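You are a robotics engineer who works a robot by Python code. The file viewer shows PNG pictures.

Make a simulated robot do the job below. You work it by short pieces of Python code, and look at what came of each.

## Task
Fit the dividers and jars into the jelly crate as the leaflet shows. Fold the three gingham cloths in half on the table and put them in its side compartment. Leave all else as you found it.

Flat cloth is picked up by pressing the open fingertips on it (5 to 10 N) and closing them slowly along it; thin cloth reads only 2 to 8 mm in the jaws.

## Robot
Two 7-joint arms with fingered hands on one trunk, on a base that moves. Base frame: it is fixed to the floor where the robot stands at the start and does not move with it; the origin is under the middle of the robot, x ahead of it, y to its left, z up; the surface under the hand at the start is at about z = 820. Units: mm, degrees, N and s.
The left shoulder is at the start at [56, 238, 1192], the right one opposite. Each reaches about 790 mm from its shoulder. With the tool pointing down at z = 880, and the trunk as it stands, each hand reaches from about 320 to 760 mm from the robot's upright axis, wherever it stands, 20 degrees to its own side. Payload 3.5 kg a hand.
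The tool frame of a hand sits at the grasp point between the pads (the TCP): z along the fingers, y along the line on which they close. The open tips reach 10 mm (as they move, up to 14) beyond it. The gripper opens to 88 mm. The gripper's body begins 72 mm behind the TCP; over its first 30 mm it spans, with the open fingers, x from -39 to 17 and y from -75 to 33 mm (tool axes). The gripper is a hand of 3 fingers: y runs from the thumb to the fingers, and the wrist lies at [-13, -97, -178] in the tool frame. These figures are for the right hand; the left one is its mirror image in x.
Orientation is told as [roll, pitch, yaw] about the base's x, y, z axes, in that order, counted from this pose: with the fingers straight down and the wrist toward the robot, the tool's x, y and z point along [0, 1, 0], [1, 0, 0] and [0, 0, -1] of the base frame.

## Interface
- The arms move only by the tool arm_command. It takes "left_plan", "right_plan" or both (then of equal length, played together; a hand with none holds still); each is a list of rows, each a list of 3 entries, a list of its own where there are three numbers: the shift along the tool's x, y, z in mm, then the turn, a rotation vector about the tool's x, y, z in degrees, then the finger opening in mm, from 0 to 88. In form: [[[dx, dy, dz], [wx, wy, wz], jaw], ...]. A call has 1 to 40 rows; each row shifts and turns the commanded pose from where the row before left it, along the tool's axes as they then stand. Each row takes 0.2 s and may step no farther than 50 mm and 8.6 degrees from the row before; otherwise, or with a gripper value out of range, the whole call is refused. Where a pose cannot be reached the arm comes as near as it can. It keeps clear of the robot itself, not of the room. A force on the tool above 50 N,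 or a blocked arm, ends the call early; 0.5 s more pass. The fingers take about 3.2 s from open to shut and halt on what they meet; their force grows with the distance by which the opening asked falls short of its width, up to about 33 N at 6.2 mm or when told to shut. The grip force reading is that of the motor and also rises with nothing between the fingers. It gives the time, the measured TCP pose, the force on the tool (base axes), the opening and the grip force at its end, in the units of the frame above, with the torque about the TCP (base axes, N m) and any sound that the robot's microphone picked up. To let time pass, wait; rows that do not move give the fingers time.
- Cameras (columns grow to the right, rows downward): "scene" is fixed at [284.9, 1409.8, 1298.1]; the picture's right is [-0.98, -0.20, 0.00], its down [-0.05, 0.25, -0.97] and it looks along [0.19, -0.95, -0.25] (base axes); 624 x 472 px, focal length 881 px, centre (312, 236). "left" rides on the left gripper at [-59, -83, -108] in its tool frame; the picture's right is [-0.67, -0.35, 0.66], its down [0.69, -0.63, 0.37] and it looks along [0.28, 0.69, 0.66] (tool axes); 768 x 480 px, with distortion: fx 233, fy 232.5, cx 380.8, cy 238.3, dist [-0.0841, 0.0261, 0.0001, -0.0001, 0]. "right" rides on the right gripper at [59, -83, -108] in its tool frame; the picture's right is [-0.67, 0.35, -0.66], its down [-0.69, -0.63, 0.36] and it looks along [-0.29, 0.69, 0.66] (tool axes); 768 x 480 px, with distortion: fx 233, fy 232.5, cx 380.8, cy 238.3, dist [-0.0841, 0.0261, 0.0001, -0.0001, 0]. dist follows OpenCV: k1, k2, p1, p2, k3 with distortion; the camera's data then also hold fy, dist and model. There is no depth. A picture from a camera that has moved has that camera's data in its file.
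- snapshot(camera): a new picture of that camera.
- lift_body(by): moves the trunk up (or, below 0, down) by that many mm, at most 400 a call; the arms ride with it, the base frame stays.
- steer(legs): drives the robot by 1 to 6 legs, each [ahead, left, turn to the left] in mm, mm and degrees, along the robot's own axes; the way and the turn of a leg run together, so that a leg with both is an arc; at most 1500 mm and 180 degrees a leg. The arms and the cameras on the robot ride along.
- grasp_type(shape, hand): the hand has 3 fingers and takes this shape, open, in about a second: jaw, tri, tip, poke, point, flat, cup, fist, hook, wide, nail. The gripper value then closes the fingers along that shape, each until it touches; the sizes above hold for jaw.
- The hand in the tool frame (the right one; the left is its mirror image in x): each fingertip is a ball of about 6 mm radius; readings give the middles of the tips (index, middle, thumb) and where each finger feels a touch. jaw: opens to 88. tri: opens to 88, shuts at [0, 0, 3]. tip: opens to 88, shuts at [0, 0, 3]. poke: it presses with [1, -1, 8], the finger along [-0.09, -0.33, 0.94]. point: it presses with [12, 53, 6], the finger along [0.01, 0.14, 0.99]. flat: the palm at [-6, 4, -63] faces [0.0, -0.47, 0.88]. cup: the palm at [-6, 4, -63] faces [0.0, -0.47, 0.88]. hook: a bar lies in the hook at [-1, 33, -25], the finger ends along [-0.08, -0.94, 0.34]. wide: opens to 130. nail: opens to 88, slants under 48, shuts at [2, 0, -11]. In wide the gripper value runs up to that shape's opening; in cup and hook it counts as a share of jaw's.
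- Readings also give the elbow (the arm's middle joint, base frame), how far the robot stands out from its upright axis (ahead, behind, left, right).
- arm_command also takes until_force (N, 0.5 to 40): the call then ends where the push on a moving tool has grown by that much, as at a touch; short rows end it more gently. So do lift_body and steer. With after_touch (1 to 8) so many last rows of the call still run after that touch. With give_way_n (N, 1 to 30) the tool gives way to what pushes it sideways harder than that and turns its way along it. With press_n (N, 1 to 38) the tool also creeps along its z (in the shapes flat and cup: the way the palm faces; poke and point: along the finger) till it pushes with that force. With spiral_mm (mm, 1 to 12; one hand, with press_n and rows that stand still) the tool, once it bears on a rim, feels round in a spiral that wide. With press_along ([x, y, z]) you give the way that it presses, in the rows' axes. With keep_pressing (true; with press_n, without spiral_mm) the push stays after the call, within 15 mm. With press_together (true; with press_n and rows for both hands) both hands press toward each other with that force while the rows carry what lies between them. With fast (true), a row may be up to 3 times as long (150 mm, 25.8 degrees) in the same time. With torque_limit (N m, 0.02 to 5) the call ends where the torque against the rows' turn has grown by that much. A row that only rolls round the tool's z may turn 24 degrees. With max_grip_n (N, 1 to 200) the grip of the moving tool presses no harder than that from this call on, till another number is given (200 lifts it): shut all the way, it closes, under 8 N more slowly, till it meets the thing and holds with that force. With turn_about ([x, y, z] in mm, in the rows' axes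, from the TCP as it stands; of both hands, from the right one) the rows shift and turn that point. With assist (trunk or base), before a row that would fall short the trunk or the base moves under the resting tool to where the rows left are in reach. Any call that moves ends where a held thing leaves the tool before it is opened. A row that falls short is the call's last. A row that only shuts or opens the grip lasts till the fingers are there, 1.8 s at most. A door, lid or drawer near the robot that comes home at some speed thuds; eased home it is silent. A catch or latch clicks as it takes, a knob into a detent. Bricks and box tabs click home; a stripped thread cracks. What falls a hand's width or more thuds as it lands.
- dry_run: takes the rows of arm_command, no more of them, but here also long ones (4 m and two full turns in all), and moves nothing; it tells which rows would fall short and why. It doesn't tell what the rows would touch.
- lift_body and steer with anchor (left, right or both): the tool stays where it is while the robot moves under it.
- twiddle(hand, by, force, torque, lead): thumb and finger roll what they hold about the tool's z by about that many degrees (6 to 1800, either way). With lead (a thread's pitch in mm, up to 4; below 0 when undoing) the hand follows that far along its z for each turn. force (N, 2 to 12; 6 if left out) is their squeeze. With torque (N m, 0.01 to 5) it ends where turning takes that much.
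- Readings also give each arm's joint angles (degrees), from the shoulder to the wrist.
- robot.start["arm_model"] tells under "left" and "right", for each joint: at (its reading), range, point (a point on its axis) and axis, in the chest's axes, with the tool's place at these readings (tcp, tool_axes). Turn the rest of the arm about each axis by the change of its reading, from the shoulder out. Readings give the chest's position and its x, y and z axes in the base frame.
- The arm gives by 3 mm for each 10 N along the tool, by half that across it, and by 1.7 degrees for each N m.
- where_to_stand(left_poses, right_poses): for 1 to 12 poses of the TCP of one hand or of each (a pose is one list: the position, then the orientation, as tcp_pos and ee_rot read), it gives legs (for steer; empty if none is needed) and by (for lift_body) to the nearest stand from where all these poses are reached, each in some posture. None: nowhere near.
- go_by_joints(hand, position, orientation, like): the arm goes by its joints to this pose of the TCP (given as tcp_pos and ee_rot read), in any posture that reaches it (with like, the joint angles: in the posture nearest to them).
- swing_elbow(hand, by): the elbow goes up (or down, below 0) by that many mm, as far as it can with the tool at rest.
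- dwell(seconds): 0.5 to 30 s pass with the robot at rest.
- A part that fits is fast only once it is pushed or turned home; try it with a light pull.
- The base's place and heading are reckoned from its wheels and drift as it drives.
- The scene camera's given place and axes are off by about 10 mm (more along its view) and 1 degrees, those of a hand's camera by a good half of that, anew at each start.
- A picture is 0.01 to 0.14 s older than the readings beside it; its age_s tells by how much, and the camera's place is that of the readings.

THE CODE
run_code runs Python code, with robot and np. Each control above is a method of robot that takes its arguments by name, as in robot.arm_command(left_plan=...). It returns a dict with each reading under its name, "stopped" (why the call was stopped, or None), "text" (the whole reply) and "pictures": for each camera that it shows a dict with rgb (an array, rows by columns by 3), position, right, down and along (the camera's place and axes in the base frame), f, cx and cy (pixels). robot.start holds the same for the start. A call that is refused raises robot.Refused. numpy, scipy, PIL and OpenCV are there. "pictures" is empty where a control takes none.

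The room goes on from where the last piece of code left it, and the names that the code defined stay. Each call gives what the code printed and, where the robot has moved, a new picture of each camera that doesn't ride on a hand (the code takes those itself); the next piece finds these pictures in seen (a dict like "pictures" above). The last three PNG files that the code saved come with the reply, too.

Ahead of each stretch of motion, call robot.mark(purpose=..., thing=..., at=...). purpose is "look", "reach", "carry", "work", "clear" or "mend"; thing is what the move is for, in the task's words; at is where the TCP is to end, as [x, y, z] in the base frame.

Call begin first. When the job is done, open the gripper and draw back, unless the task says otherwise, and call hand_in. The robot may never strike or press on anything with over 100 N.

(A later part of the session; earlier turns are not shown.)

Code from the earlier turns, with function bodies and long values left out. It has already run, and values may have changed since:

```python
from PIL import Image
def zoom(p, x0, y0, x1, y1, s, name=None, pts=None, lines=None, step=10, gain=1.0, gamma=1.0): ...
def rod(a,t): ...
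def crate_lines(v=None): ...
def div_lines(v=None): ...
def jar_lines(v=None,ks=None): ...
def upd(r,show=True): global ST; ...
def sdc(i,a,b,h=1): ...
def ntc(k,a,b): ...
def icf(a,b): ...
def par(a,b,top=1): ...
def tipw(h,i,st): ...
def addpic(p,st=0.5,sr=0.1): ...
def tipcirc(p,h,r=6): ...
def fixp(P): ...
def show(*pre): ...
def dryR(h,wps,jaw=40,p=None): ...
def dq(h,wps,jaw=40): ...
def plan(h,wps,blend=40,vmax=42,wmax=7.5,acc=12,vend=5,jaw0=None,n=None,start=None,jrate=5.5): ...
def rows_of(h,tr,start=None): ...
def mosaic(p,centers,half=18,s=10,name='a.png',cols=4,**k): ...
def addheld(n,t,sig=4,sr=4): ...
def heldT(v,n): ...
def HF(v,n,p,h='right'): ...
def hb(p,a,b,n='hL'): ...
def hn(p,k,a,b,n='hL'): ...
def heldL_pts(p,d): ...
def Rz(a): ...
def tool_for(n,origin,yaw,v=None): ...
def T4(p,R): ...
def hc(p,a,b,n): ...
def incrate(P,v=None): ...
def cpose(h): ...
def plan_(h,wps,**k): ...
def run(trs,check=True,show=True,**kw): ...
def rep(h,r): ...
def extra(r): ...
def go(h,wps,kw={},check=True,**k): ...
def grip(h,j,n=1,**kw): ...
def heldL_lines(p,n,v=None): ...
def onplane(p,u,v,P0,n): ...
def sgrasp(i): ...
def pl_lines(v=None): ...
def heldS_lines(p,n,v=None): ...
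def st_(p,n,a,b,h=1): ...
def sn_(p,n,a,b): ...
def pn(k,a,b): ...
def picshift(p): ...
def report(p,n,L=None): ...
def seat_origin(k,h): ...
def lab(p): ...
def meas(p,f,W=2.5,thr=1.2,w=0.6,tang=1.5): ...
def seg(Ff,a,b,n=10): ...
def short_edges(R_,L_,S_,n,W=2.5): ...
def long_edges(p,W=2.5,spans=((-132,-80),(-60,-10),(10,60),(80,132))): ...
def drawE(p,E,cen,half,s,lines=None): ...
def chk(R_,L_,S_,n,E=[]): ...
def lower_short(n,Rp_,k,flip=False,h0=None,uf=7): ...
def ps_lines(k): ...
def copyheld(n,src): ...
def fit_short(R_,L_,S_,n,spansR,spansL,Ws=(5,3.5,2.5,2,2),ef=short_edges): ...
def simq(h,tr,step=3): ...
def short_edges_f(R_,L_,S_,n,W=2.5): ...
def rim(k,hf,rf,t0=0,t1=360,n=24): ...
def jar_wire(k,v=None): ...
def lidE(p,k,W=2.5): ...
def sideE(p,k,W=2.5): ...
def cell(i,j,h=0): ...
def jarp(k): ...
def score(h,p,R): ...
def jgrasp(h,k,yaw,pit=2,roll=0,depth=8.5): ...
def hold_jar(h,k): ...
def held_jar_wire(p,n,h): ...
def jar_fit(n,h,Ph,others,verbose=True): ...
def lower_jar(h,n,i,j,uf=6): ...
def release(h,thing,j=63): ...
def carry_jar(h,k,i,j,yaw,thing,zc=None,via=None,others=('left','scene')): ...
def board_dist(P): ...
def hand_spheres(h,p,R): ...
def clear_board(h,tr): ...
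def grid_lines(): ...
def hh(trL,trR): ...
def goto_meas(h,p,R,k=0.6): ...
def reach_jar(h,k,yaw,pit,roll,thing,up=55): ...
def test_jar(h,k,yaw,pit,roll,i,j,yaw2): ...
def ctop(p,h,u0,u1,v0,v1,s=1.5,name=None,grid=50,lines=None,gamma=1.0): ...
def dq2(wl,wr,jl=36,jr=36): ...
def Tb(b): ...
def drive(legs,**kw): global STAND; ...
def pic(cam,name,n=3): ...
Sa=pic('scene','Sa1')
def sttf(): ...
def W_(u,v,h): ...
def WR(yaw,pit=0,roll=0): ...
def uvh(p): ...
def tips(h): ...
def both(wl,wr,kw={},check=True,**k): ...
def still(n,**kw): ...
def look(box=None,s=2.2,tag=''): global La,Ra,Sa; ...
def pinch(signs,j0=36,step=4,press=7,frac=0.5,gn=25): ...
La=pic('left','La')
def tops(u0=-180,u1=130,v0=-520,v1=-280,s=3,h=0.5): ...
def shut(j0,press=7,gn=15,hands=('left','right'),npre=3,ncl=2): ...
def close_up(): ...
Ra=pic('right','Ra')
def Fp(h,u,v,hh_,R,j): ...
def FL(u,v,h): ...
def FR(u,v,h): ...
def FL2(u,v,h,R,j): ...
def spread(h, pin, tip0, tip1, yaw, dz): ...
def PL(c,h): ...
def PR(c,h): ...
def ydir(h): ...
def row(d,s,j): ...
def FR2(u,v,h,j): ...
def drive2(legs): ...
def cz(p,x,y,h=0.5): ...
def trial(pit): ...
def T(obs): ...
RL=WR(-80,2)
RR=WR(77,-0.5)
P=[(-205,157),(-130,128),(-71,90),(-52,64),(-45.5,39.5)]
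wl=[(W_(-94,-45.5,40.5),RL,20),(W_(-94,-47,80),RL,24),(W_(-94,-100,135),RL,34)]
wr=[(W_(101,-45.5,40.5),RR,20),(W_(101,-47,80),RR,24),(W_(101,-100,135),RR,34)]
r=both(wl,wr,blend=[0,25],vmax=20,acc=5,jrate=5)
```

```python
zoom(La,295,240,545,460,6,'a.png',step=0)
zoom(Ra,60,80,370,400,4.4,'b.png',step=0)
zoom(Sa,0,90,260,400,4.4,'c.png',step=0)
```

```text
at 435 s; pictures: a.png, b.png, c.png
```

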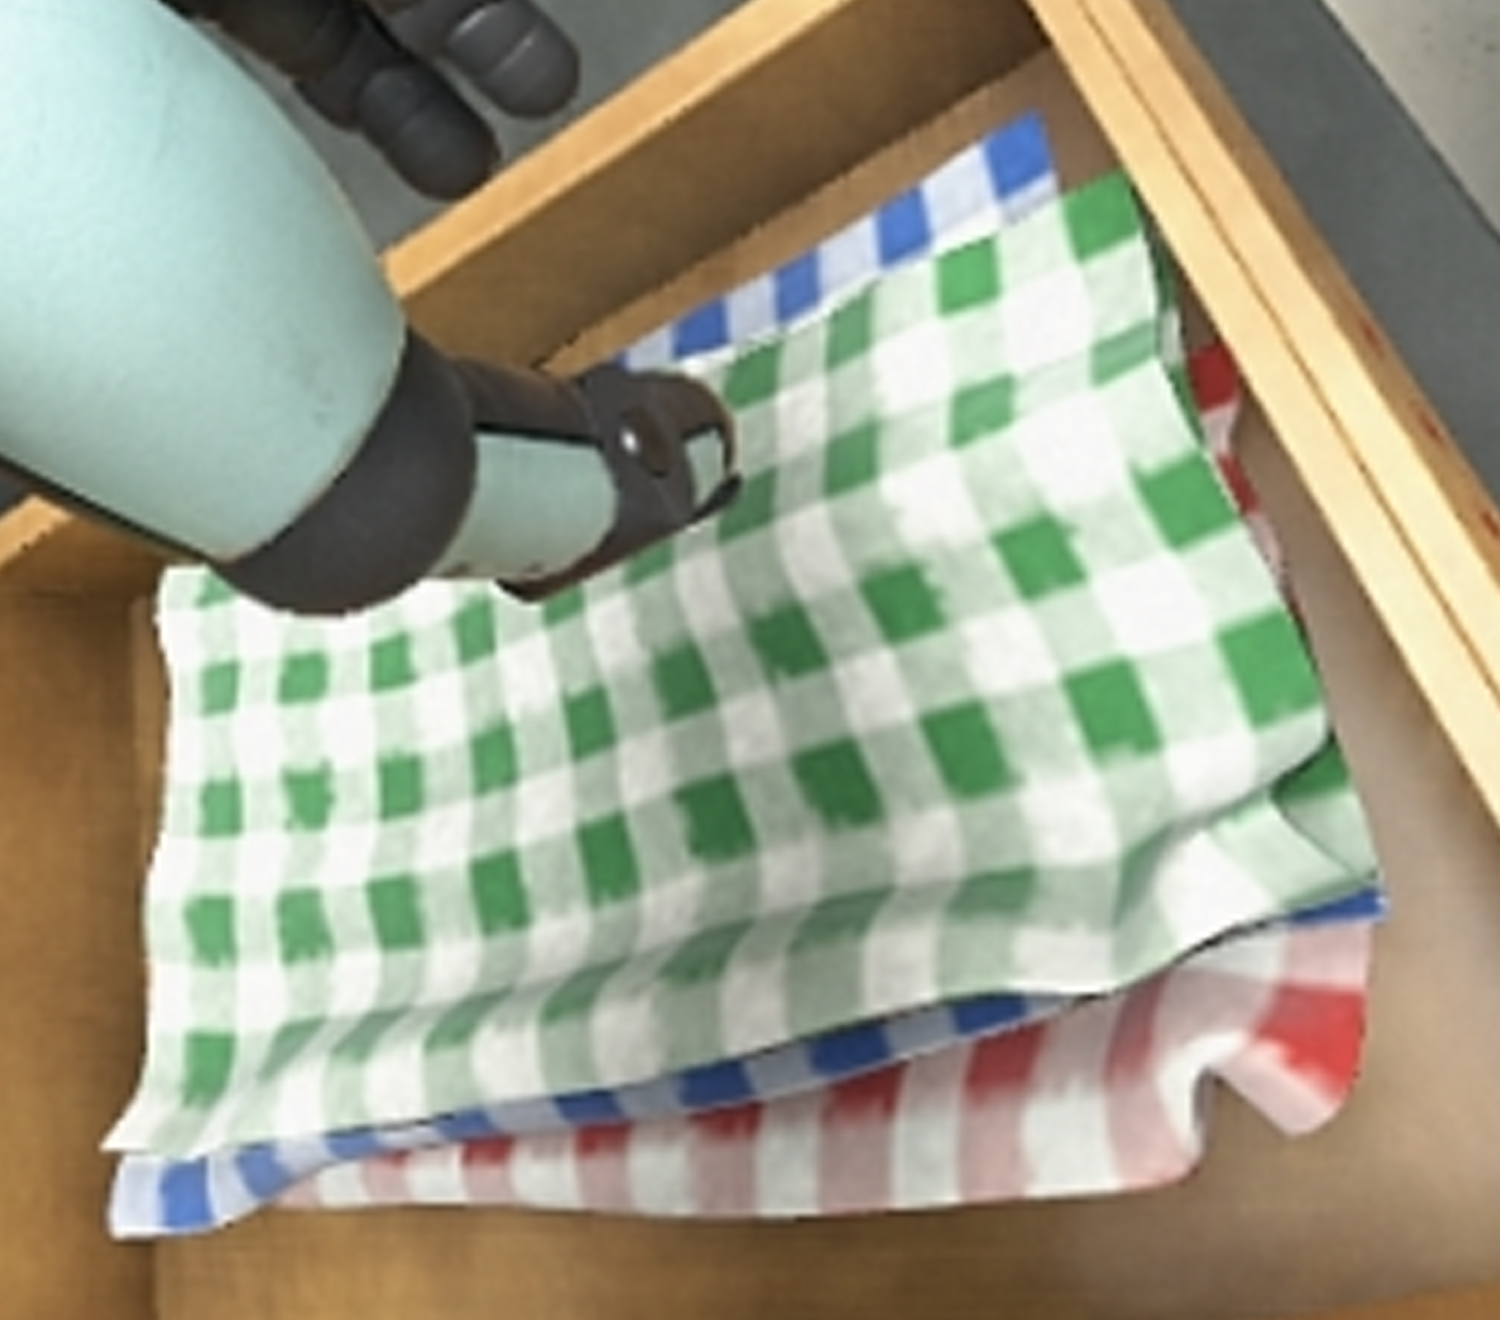

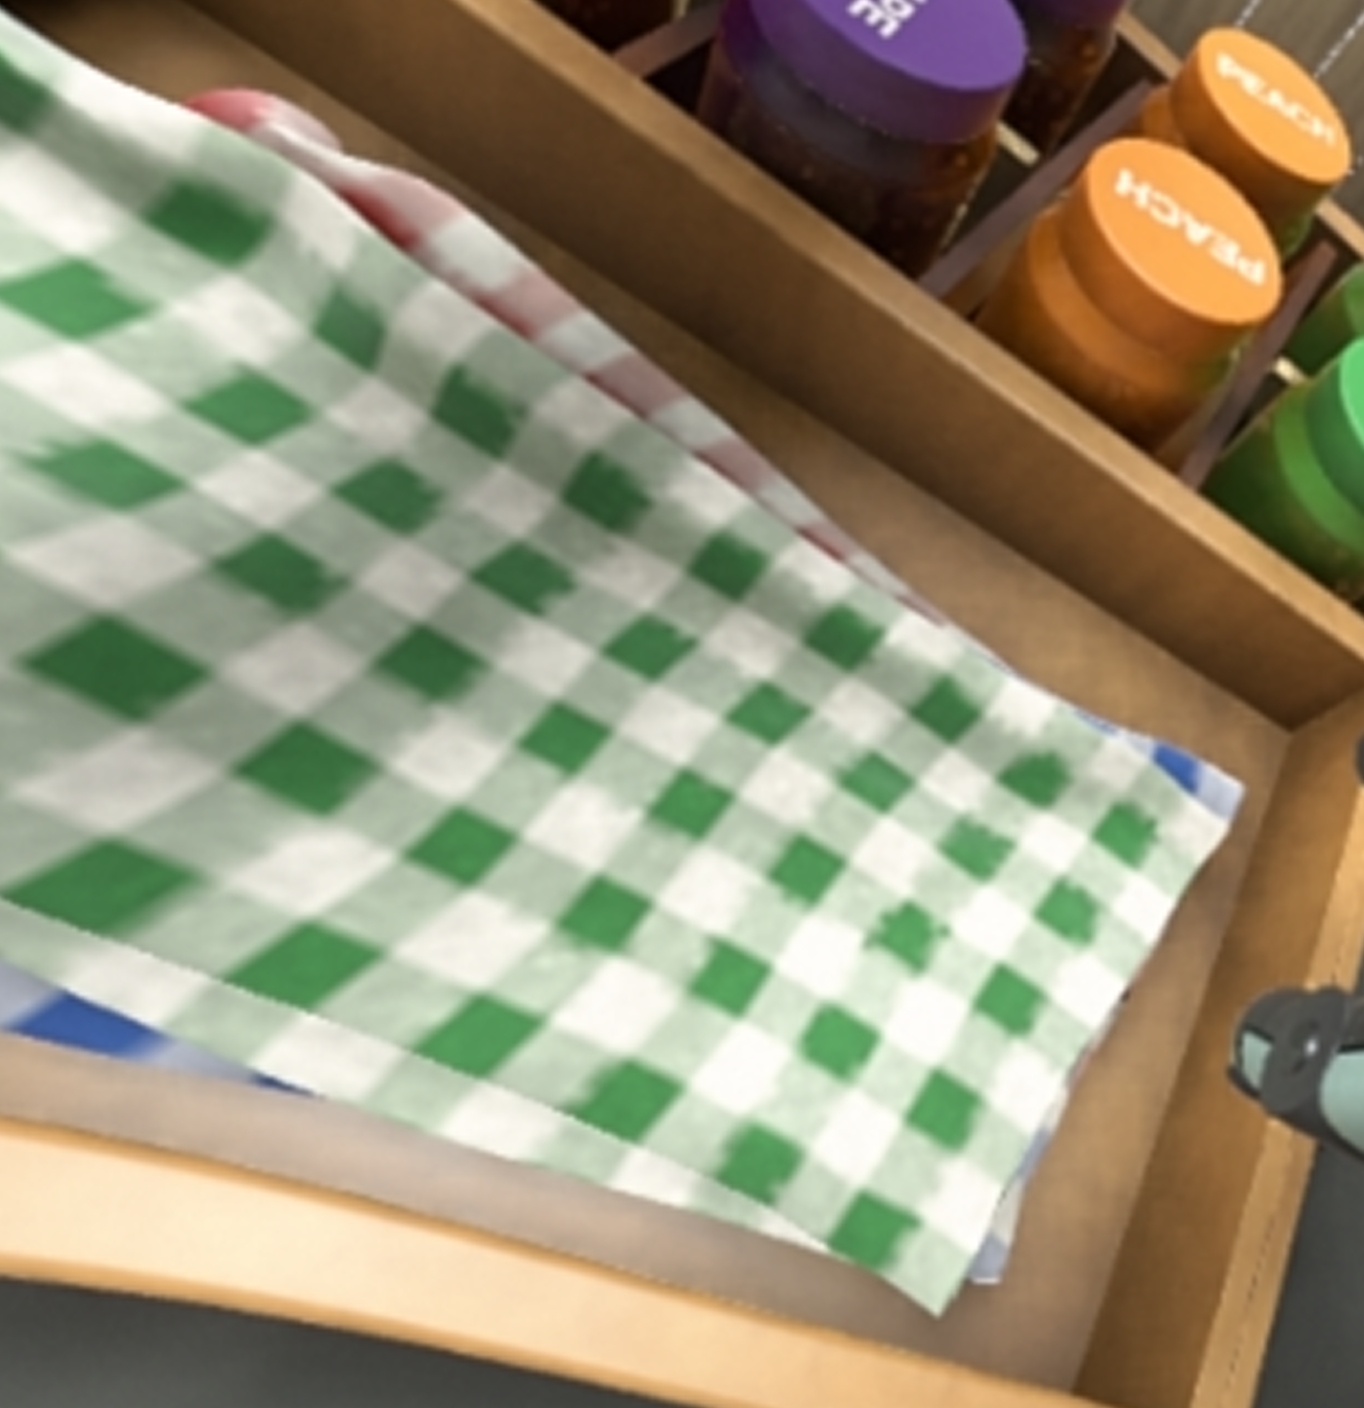

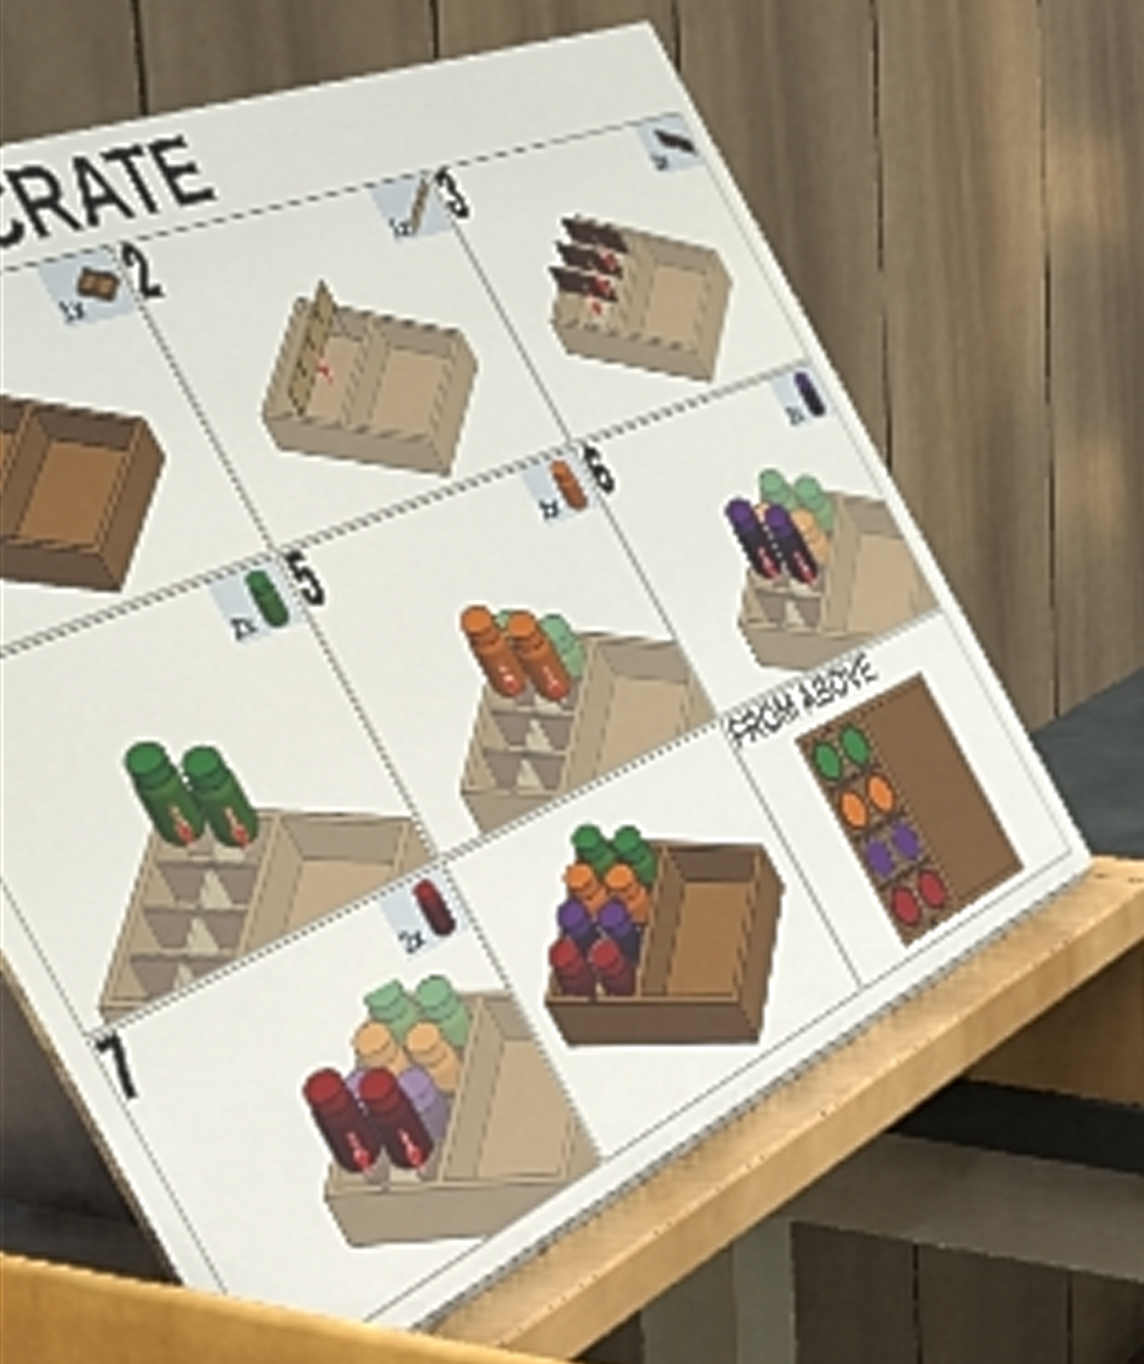

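```python
wl=[(W_(-110,-90,240),WR(-70,8),88)]; wr=[(W_(40,-190,240),WR(62,8),88)]
n=max(len(plan_('left',wl,vmax=30,acc=6)),len(plan_('right',wr,vmax=30,acc=6)))
a=plan_('left',wl,n=n,vmax=30,acc=6); b=plan_('right',wr,n=n,vmax=30,acc=6); print(n,hh(a,b))
assert hh(a,b)>30
robot.mark(purpose='clear',thing='jelly crate',at=[float(x) for x in wr[0][0]])
r=run({'left':a,'right':b})
look()
Image.fromarray(Ra['rgb']).resize((1536,960)).save('c.png')
```

```text
13 71.82193594186842
t 438.8 stopped: None 13 rows
  left [236.3, -10.3, 1058.0] [-0.3, -7.8, -79.9] F [-2.0, 0.5, 1.5] M [-0.05, -0.33, 0.13] gap 81.7 gf 0.1 q [ 80.  80. -67. 143.  96. -47.  30.] elb [202.0, 396.0, 1248.0]
    err [ 1.4  2.2 -3.2] [0.1 0.3 0.3]
  right [365.0, -135.4, 1058.5] [-0.2, -7.6, 52.0] F [1.5, 1.3, -0.3] M [-0.27, 0.2, -0.05] gap 85.3 gf 0.1 q [ 75.  48. -54. 108.  95. -69.  31.] elb [142.0, -471.0, 1165.0]
    err [ 0.3  2.1 -2.7] [-0.4  0.1  0.2]
at 444 s; pictures: scene, a.png, b.png, c.png
```

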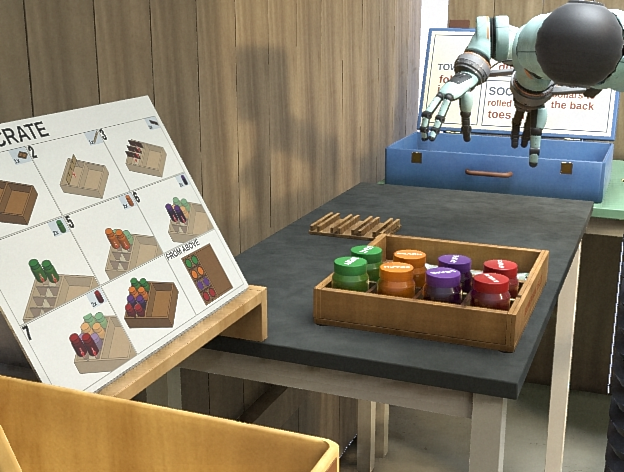

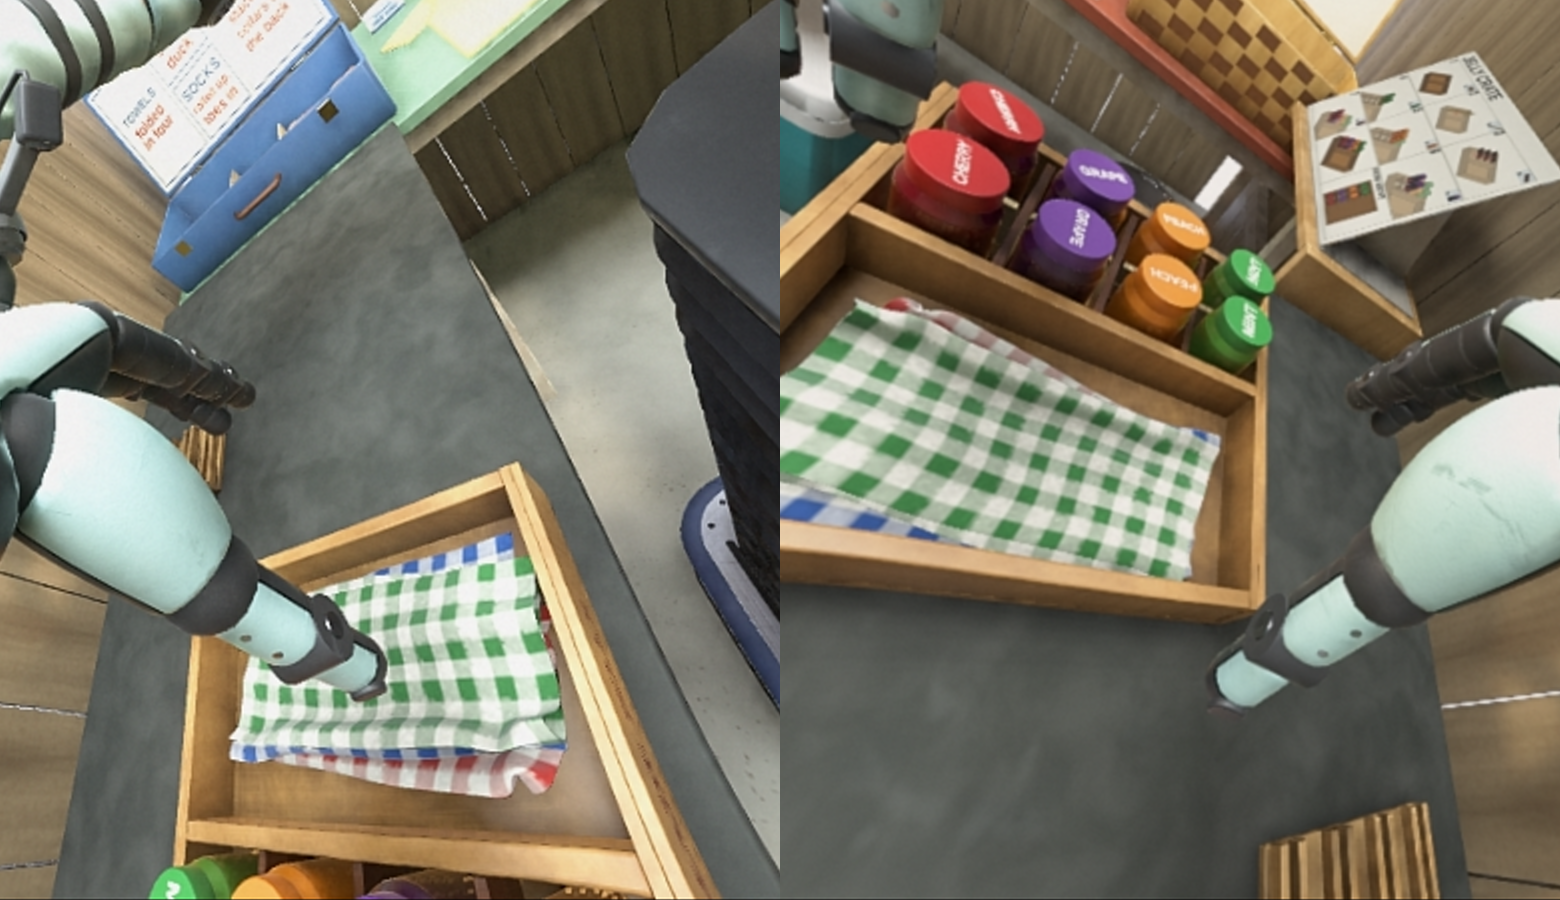

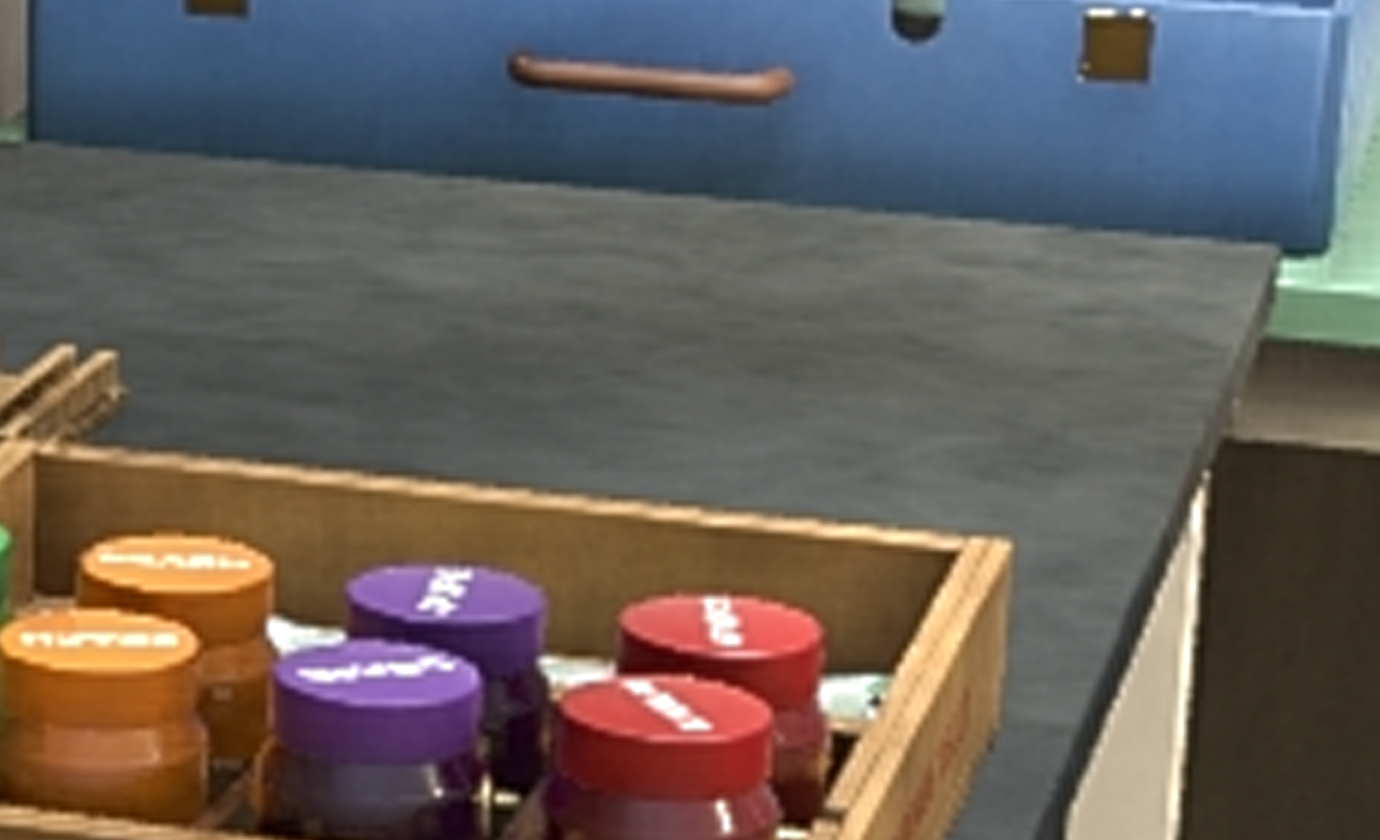

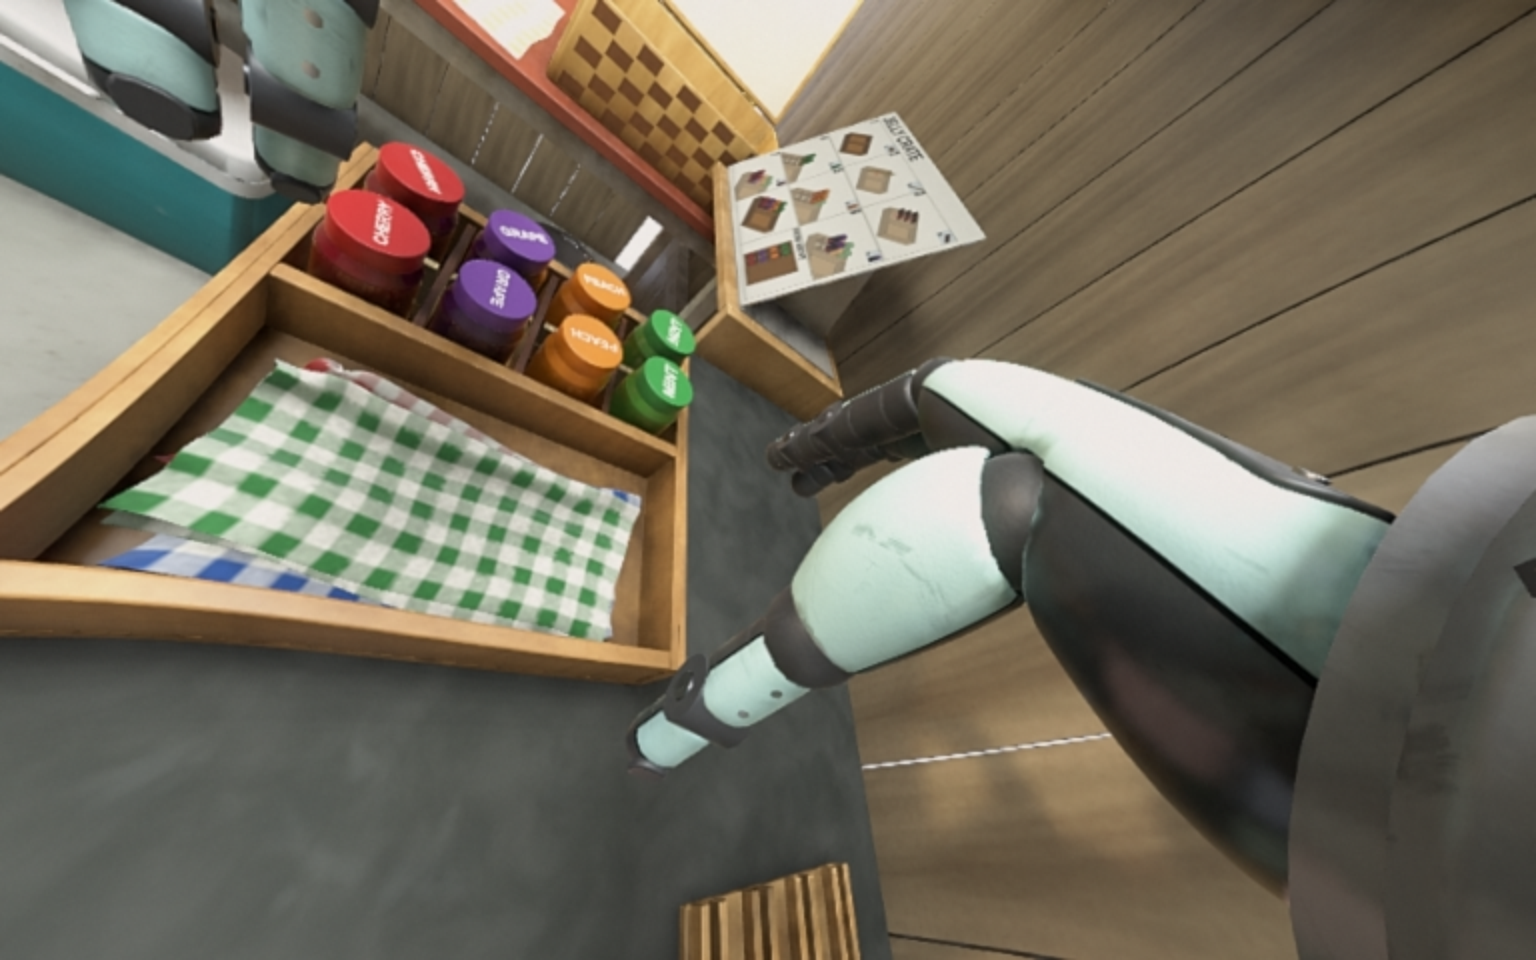

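Request:
hand_in()

```text
Handed in.
```

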